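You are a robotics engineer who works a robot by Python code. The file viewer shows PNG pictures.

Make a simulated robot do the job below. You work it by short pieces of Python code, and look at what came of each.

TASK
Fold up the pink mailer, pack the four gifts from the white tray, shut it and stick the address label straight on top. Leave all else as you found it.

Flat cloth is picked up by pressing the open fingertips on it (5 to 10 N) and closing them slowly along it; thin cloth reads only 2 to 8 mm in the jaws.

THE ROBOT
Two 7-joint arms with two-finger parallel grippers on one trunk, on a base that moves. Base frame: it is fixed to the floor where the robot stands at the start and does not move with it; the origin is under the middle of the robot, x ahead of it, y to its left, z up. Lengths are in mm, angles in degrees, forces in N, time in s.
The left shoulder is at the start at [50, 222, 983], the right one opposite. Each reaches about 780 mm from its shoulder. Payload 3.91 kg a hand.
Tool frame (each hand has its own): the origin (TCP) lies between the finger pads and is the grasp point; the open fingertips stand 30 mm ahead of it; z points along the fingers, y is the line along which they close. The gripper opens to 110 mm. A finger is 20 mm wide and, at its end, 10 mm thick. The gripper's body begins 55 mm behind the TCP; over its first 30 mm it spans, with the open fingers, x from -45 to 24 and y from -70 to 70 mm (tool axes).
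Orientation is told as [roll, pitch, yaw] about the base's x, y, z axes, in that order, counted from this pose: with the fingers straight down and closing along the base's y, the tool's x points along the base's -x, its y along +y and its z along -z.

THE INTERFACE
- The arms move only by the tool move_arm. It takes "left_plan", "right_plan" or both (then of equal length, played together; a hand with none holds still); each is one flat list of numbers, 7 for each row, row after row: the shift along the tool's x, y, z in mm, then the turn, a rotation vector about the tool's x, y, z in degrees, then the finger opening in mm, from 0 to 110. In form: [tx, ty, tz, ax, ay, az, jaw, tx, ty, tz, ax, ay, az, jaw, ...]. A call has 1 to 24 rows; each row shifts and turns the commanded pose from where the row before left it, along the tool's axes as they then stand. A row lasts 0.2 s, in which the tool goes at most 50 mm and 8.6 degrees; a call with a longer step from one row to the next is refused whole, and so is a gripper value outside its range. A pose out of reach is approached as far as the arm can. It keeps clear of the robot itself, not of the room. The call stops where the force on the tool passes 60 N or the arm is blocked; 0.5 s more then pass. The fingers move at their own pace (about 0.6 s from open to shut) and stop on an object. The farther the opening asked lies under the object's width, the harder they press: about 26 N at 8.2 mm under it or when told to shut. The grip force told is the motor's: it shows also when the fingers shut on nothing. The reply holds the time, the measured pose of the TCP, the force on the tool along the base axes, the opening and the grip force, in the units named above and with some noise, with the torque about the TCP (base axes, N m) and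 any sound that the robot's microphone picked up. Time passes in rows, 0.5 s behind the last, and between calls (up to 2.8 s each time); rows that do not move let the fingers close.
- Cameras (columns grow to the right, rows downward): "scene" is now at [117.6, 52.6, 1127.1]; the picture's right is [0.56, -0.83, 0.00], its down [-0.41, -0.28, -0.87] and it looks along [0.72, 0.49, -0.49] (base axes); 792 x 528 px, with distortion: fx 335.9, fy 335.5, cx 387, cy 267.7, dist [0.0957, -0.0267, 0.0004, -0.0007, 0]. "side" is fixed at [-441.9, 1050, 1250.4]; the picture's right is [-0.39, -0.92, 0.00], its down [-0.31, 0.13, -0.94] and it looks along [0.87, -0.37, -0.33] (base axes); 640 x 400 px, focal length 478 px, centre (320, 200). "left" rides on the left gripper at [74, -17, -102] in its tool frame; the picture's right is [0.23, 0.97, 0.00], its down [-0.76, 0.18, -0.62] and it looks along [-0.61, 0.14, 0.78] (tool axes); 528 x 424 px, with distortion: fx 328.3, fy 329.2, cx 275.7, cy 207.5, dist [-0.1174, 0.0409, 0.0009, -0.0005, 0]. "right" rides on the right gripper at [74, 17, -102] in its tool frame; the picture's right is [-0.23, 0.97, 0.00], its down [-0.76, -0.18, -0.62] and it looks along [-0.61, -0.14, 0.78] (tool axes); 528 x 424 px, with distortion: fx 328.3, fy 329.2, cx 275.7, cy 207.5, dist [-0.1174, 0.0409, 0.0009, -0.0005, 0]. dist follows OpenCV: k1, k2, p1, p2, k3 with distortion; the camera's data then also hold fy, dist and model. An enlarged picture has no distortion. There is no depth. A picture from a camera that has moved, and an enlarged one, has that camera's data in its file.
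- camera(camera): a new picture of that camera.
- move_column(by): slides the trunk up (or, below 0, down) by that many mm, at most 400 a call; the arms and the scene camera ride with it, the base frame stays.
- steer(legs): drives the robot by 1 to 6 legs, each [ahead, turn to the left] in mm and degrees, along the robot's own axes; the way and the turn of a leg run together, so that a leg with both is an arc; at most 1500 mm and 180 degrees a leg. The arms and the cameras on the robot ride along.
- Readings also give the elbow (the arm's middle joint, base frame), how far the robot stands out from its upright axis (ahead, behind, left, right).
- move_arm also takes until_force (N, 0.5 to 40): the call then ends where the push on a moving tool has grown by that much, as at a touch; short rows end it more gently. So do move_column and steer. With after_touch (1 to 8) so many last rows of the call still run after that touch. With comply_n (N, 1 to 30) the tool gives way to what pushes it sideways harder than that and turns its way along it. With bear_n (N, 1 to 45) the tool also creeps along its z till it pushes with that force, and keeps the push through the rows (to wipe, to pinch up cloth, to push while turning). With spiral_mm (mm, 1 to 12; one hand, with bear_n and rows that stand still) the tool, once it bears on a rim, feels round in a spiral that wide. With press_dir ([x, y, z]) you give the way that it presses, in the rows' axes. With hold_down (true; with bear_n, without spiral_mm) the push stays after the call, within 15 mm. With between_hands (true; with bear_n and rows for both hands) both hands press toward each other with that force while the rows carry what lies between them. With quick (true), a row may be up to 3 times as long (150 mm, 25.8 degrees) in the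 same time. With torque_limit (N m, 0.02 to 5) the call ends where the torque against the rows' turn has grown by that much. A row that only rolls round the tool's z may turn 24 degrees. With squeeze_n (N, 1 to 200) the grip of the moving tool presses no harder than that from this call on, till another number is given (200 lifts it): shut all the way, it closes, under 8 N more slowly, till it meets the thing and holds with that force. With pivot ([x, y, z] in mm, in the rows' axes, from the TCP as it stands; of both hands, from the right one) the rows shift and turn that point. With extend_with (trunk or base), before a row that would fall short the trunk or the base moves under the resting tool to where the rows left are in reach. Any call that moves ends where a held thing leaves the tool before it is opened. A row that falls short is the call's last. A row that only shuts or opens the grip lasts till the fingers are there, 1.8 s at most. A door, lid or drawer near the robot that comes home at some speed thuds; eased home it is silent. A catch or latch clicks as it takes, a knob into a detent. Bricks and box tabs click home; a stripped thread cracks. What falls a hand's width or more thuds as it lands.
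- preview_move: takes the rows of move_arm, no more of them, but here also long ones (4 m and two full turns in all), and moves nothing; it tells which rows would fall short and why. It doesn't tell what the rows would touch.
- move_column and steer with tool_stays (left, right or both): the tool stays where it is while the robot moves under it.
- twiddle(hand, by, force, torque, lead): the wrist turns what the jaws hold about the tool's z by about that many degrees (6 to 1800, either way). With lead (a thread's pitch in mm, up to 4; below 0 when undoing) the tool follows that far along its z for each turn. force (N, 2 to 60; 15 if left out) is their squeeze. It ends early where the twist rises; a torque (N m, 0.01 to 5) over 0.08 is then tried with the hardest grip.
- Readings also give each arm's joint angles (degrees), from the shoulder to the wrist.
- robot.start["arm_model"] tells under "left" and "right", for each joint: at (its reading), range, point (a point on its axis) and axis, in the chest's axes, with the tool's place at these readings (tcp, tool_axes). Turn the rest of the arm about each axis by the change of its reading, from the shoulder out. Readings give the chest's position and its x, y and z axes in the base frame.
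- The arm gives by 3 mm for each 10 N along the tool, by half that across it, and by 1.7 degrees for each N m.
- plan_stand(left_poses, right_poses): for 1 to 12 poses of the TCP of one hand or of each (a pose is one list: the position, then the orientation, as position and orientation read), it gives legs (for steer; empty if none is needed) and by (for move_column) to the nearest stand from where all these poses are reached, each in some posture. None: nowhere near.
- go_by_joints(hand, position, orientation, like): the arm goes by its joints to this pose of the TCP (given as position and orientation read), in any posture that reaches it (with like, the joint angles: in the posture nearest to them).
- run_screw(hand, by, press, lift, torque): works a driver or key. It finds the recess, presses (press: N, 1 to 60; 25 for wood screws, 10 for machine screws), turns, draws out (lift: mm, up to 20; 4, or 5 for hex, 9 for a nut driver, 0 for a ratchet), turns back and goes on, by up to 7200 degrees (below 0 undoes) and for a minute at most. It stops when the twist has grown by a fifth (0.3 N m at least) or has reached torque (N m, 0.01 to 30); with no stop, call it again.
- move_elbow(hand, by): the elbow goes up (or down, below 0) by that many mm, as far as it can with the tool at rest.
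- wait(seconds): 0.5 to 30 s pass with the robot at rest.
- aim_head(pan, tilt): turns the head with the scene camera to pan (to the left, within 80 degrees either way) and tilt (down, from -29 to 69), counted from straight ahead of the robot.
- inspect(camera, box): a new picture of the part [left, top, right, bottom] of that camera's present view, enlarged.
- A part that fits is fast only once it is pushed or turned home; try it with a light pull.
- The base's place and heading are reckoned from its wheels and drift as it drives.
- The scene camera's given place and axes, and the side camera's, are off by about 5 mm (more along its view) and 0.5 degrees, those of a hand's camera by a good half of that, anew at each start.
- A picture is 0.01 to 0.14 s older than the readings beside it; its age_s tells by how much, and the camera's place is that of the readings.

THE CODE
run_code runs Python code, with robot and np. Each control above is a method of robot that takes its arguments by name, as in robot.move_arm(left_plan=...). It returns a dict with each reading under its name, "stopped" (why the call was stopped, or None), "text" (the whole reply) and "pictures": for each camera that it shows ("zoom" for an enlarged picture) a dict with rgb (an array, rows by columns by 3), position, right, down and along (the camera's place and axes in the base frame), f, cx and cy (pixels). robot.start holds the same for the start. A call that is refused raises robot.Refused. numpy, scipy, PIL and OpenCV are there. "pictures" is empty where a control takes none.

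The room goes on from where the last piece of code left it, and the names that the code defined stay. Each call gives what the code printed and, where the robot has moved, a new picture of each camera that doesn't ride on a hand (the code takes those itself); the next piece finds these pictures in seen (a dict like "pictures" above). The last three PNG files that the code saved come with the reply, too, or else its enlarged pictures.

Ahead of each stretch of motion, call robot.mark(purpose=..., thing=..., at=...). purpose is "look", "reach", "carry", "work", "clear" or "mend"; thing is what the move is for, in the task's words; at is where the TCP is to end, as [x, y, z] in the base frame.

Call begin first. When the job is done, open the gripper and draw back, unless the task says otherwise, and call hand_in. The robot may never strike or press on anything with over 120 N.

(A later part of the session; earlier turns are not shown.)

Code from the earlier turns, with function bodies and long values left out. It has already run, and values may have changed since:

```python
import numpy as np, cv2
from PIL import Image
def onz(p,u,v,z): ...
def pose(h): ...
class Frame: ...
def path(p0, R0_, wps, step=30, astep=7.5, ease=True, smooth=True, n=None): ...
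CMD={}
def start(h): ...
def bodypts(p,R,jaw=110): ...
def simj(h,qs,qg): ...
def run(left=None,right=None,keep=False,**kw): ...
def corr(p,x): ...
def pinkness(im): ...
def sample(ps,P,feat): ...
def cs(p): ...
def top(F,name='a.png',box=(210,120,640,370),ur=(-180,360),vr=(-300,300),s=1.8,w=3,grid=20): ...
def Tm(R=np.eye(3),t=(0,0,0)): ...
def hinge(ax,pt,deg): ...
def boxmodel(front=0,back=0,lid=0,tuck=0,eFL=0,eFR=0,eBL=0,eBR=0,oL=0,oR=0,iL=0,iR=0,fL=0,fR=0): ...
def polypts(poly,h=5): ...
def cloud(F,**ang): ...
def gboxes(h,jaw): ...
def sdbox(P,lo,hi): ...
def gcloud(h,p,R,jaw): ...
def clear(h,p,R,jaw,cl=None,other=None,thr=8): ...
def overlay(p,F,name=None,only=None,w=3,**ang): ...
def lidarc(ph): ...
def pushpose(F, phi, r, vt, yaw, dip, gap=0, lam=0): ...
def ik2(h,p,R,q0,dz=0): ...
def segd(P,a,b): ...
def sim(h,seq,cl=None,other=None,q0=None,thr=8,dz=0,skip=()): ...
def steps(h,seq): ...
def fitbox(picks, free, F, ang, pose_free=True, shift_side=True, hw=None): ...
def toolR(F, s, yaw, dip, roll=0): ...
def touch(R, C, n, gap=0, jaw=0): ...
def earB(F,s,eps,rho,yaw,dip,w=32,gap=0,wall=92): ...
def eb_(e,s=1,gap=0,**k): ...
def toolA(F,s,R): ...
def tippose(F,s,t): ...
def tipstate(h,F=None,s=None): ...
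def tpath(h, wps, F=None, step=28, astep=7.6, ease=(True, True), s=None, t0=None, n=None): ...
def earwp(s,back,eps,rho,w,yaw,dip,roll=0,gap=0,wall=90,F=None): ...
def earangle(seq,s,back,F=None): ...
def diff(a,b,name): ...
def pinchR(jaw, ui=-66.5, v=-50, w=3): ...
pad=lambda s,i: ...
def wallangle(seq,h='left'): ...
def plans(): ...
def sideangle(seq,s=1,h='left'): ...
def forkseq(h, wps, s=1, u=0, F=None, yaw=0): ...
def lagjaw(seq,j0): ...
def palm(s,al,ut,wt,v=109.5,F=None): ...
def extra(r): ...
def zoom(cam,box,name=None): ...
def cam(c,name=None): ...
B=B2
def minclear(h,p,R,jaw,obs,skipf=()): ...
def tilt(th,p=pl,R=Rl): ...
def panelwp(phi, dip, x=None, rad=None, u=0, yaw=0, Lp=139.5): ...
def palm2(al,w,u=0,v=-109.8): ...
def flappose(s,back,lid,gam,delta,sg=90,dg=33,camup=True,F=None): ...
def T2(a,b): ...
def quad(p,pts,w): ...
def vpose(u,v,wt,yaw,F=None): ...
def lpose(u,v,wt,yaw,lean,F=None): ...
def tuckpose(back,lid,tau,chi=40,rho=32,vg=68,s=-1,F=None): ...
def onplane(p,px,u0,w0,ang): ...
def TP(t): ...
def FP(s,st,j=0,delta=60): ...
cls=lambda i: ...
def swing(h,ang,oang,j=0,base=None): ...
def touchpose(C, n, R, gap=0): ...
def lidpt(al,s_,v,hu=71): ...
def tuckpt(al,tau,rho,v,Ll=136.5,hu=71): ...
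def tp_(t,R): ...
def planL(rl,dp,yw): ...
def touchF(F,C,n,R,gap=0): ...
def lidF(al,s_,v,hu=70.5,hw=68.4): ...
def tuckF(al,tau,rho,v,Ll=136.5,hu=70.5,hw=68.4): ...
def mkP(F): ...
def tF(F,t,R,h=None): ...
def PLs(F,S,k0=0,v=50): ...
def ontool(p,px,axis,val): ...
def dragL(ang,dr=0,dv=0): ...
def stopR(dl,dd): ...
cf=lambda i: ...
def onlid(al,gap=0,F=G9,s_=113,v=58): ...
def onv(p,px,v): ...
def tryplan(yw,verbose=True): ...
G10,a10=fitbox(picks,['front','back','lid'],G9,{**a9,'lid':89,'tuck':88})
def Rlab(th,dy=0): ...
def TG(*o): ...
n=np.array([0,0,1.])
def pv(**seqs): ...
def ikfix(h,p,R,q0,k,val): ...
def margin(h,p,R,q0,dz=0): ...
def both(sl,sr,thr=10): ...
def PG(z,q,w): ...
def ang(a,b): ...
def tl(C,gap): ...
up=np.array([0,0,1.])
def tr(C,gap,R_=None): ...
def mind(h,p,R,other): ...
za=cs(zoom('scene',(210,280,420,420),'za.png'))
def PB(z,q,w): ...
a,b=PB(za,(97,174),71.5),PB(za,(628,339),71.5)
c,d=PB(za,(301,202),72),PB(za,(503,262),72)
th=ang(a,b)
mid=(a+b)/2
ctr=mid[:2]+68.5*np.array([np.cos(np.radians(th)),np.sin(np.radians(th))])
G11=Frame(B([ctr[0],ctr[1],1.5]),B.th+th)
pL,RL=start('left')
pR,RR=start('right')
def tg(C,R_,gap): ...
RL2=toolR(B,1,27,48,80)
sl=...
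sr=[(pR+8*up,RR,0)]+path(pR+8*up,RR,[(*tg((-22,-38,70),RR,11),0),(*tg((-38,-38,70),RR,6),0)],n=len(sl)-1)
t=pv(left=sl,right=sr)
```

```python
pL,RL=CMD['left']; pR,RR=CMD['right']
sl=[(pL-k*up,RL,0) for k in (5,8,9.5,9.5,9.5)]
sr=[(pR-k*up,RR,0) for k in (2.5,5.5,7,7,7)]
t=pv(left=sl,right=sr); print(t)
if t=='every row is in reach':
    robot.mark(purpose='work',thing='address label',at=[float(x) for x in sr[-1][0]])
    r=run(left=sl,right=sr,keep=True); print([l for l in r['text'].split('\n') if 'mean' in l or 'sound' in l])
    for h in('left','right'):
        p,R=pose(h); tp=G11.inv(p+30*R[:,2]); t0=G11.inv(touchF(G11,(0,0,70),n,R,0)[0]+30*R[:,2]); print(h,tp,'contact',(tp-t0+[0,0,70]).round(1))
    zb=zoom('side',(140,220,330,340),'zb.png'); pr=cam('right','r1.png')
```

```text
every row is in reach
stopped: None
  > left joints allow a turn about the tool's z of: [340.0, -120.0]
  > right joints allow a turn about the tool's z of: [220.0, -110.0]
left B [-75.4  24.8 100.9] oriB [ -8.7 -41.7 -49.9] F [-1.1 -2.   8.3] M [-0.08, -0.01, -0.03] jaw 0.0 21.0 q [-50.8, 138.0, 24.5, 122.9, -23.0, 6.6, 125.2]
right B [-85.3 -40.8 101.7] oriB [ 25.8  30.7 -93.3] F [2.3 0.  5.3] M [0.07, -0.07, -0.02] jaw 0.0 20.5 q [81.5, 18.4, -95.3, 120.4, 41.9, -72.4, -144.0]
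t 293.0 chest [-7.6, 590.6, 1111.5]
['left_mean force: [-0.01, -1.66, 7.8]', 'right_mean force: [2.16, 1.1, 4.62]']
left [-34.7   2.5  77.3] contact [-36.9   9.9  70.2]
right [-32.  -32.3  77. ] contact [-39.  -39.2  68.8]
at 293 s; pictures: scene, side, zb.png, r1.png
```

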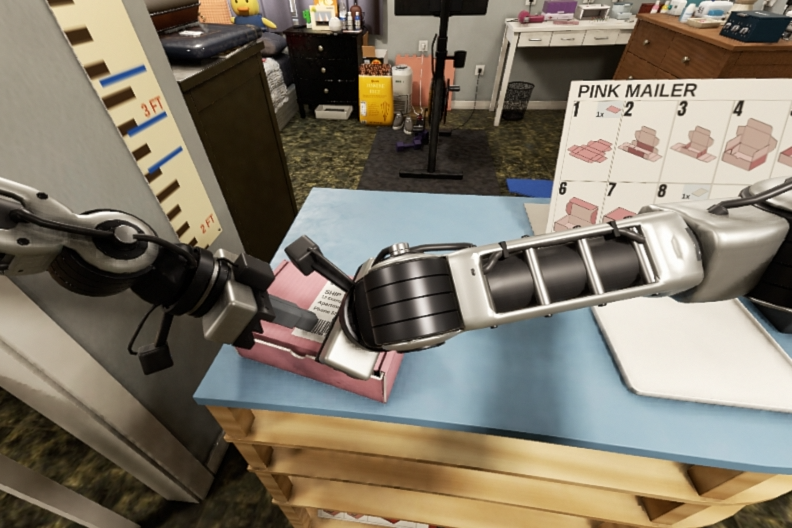

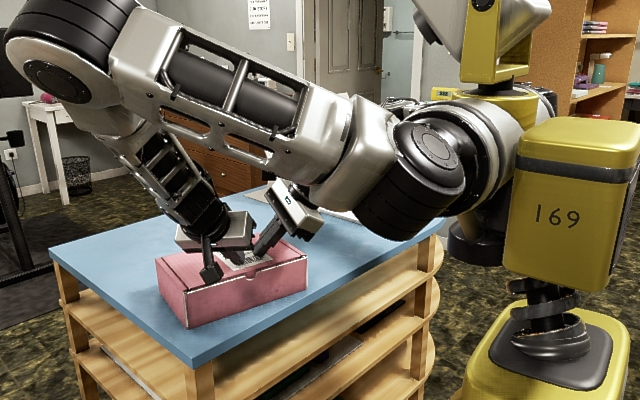

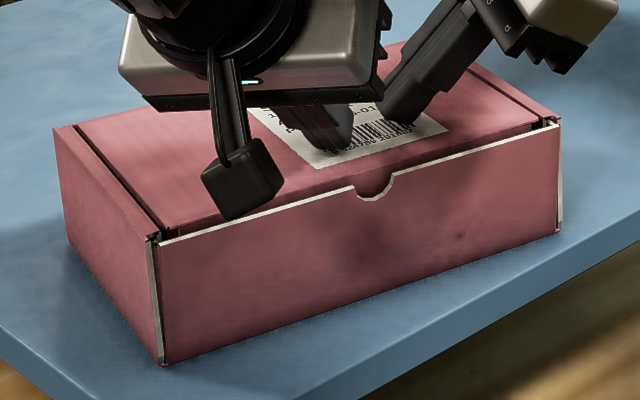

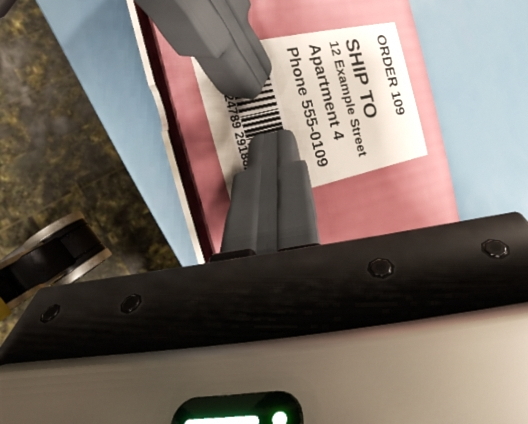

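```python
pL,RL=CMD['left']; pR,RR=CMD['right']
dB=lambda *x:B.R@np.array(x,float)
RL3=toolR(B,1,22,52,80)
sl=[(pL+12*up,RL,0)]+path(pL+12*up,RL,[(pL+dB(-8,15,50),RL,0),(pL+dB(-50,65,110),RL3,60)],n=6)
sr=[(pR+12*up,RR,0)]+path(pR+12*up,RR,[(pR+dB(-5,-25,50),RR,0),(pR+dB(-40,-150,110),RR,60)],n=6)
print([x[2] for x in sl],[x[2] for x in sr])
t=pv(left=sl,right=sr); print(len(sl),t); both(sl,sr,14)
```

```text
[0, 0, 0, 60, 60, 60, 60] [0, 0, 60, 60, 60, 60, 60]
7 right hand would fall short: row 7 (row 7: joint 4 at its end (1 is at the shoulder); short by 22.0 mm and 0.0 degrees; the last pose is in reach with the trunk moved by -50.0 mm; with extend_with the robot looks for a place from which the rows are in reach)
l 0 ['lid/f+ 7'] 
l 6 [] [-16. 123.  12. 128. -34.  38. 136.]
r 0 ['lid/f- 9'] 
r 4 ['j4=139'] 
r 5 ['j4=144'] 
r 6 ['j4=144', 'ERR 9'] [  98.   51.  -82.  144.   73.  -74. -156.]
at 293 s; pictures: scene, side
```

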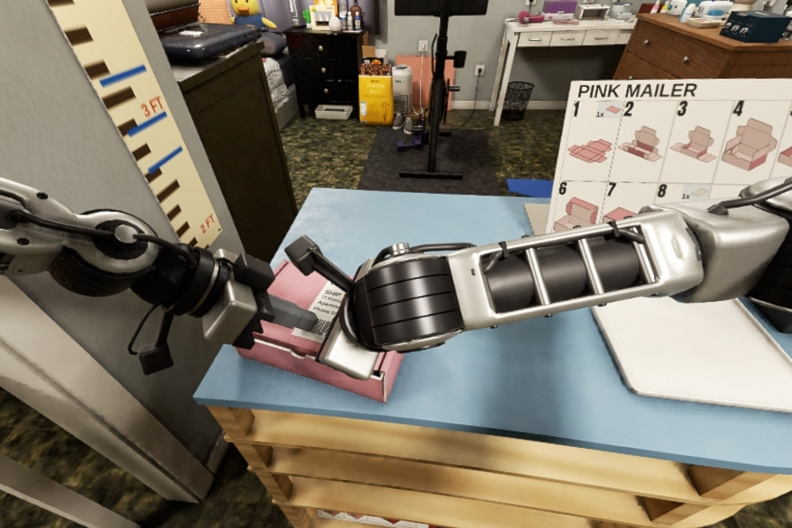

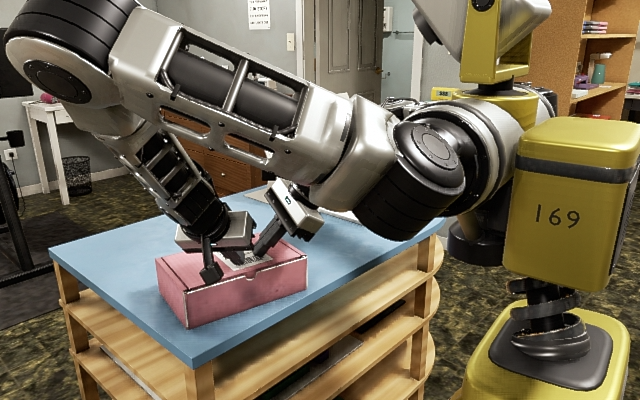

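```python
sr=[(pR+12*up,RR,0)]+path(pR+12*up,RR,[(pR+dB(0,-25,50),RR,0),(pR+dB(10,-145,100),RR,60)],n=6)
sr=[(p_,R_,j_ if i>2 else 0) for i,(p_,R_,j_) in enumerate(sr)]
t=pv(left=sl,right=sr); print(len(sl),t); both(sl,sr,14)
if t=='every row is in reach':
    robot.mark(purpose='clear',thing='pink mailer',at=[float(x) for x in sr[-1][0]])
    r=run(left=sl,right=sr,keep=True)
    top(G11,'t1.png',box=(205,250,435,410),ur=(-100,100),vr=(-130,130),s=3,w=70.5,grid=10)
    za=cs(zoom('scene',(210,260,435,410),'za.png'))
    zb=zoom('side',(140,220,330,340),'zb.png')
```

```text
7 every row is in reach
l 0 ['lid/f+ 7'] 
l 6 [] [-16. 123.  12. 128. -34.  38. 136.]
r 0 ['lid/f- 9'] 
r 5 ['j4=137'] 
r 6 ['j4=138'] [  99.   52.  -90.  138.   67.  -66. -160.]
stopped: None
  > left joints allow a turn about the tool's z of: [330.0, -80.0]
  > right joints allow a turn about the tool's z of: [360.0, -10.0]
left B [-126.6   92.4  208.5] oriB [ -7.7 -37.6 -55.4] F [ 0.3 -0.   0.1] M [-0.01, 0.0, -0.02] jaw 60.2 0.0 q [-14.5, 127.3, 7.7, 127.9, -26.7, 35.1, 128.2]
right B [ -76.2 -181.4  202. ] oriB [ 25.5  30.3 -93. ] F [ 0.6 -0.4  0.4] M [-0.02, 0.02, 0.0] jaw 60.2 0.1 q [92.4, 50.8, -83.7, 138.0, 66.3, -70.0, -161.9]
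t 294.9 chest [-6.5, 590.4, 1115.0]
at 295 s; pictures: scene, side, t1.png, za.png, zb.png
```

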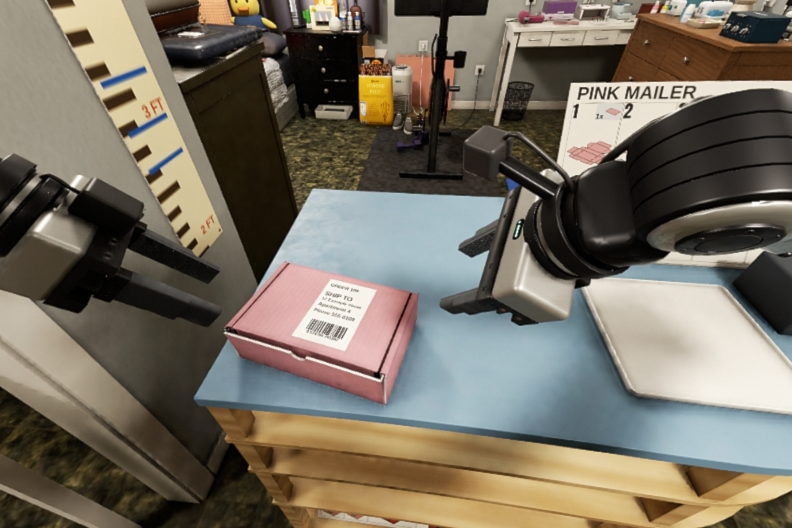

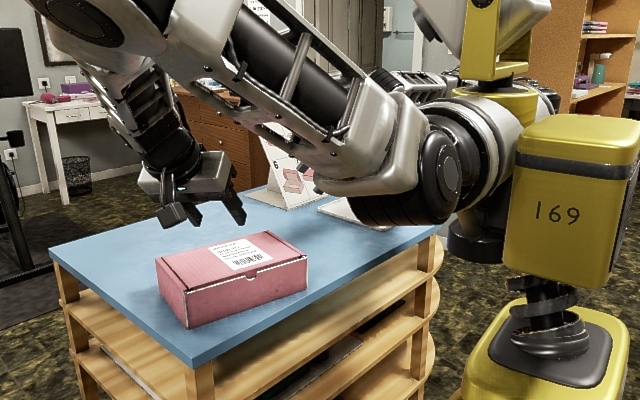

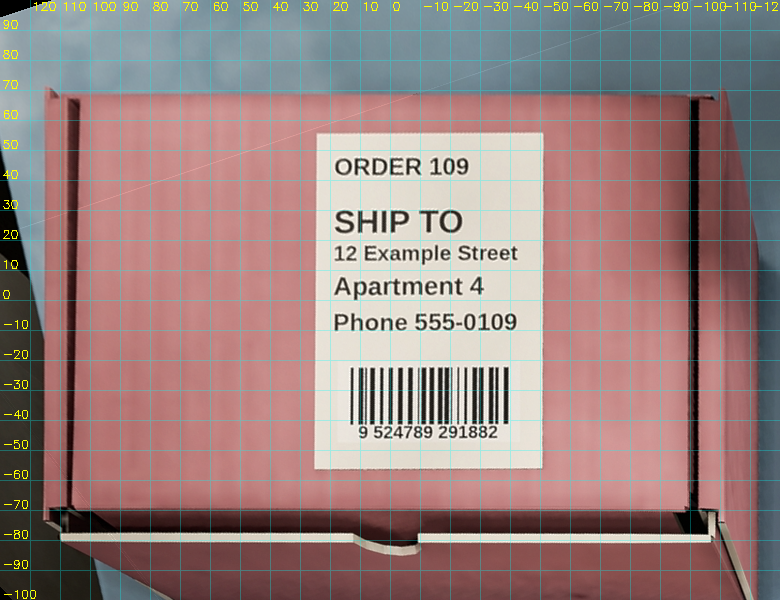

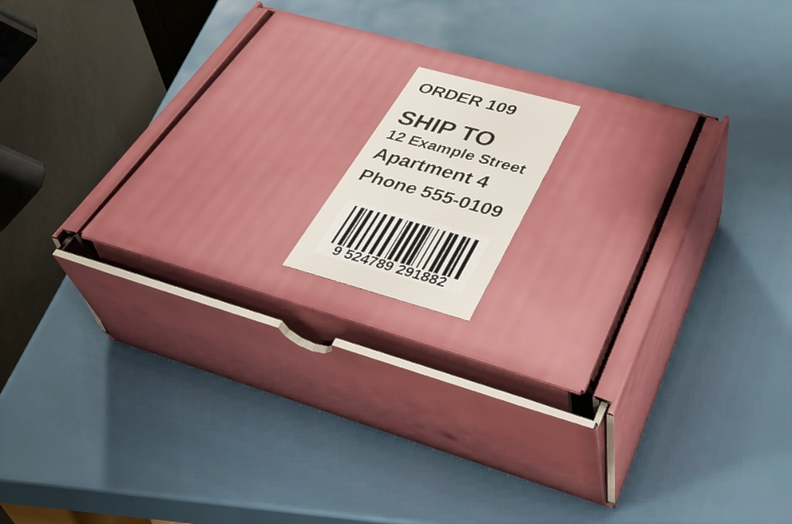

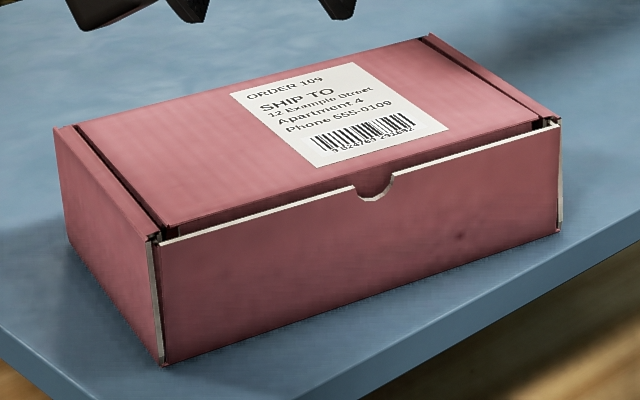

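```python
pl=cam('left','l1.png'); pr=cam('right','r1.png')
zb=zoom('side',(200,232,285,285),'zb.png')
c4=[PG for PG in []]
P=np.array([G11.inv(onz(za,*q,G11.o[2]+70.5))[:2] for q in [(283,265),(470,320),(580,107),(419,67)]]); print(P)
L=np.array([G11.inv(onz(za,*q,G11.o[2]+70))[:2] for q in [(92,240),(584,391),(702,116),(275,11)]]); print(L)
for Q in (P,L): print([round(float(np.degrees(np.arctan2(*(Q[(i+1)%4]-Q[i])[::-1]))),1) for i in range(4)],Q.mean(0))
```

```text
[[-56.4  24.8]
 [-55.7 -51. ]
 [ 55.3 -51. ]
 [ 55.3  24.1]]
[[ -69.6  100.1]
 [ -68.5  -99.2]
 [  67.4 -101. ]
 [  67.9  104.1]]
[-89.4, -0.0, 90.0, 179.7] [ -0.4 -13.3]
[-89.7, -0.8, 89.9, -178.3] [-0.7  1. ]
at 295 s; pictures: l1.png, r1.png, zb.png
```

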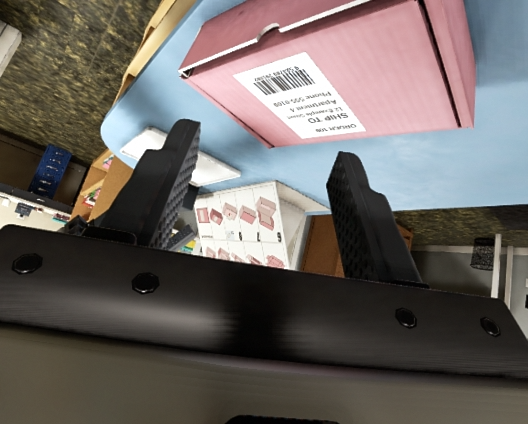

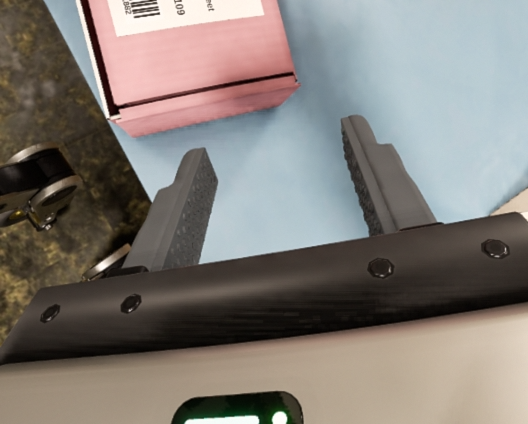

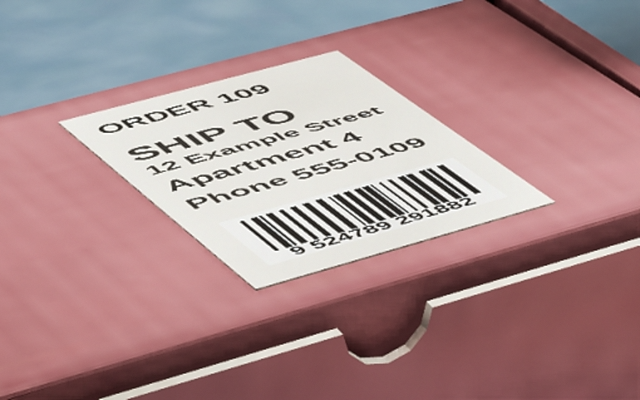

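Request:
hand_in()

```text
Handed in.
```

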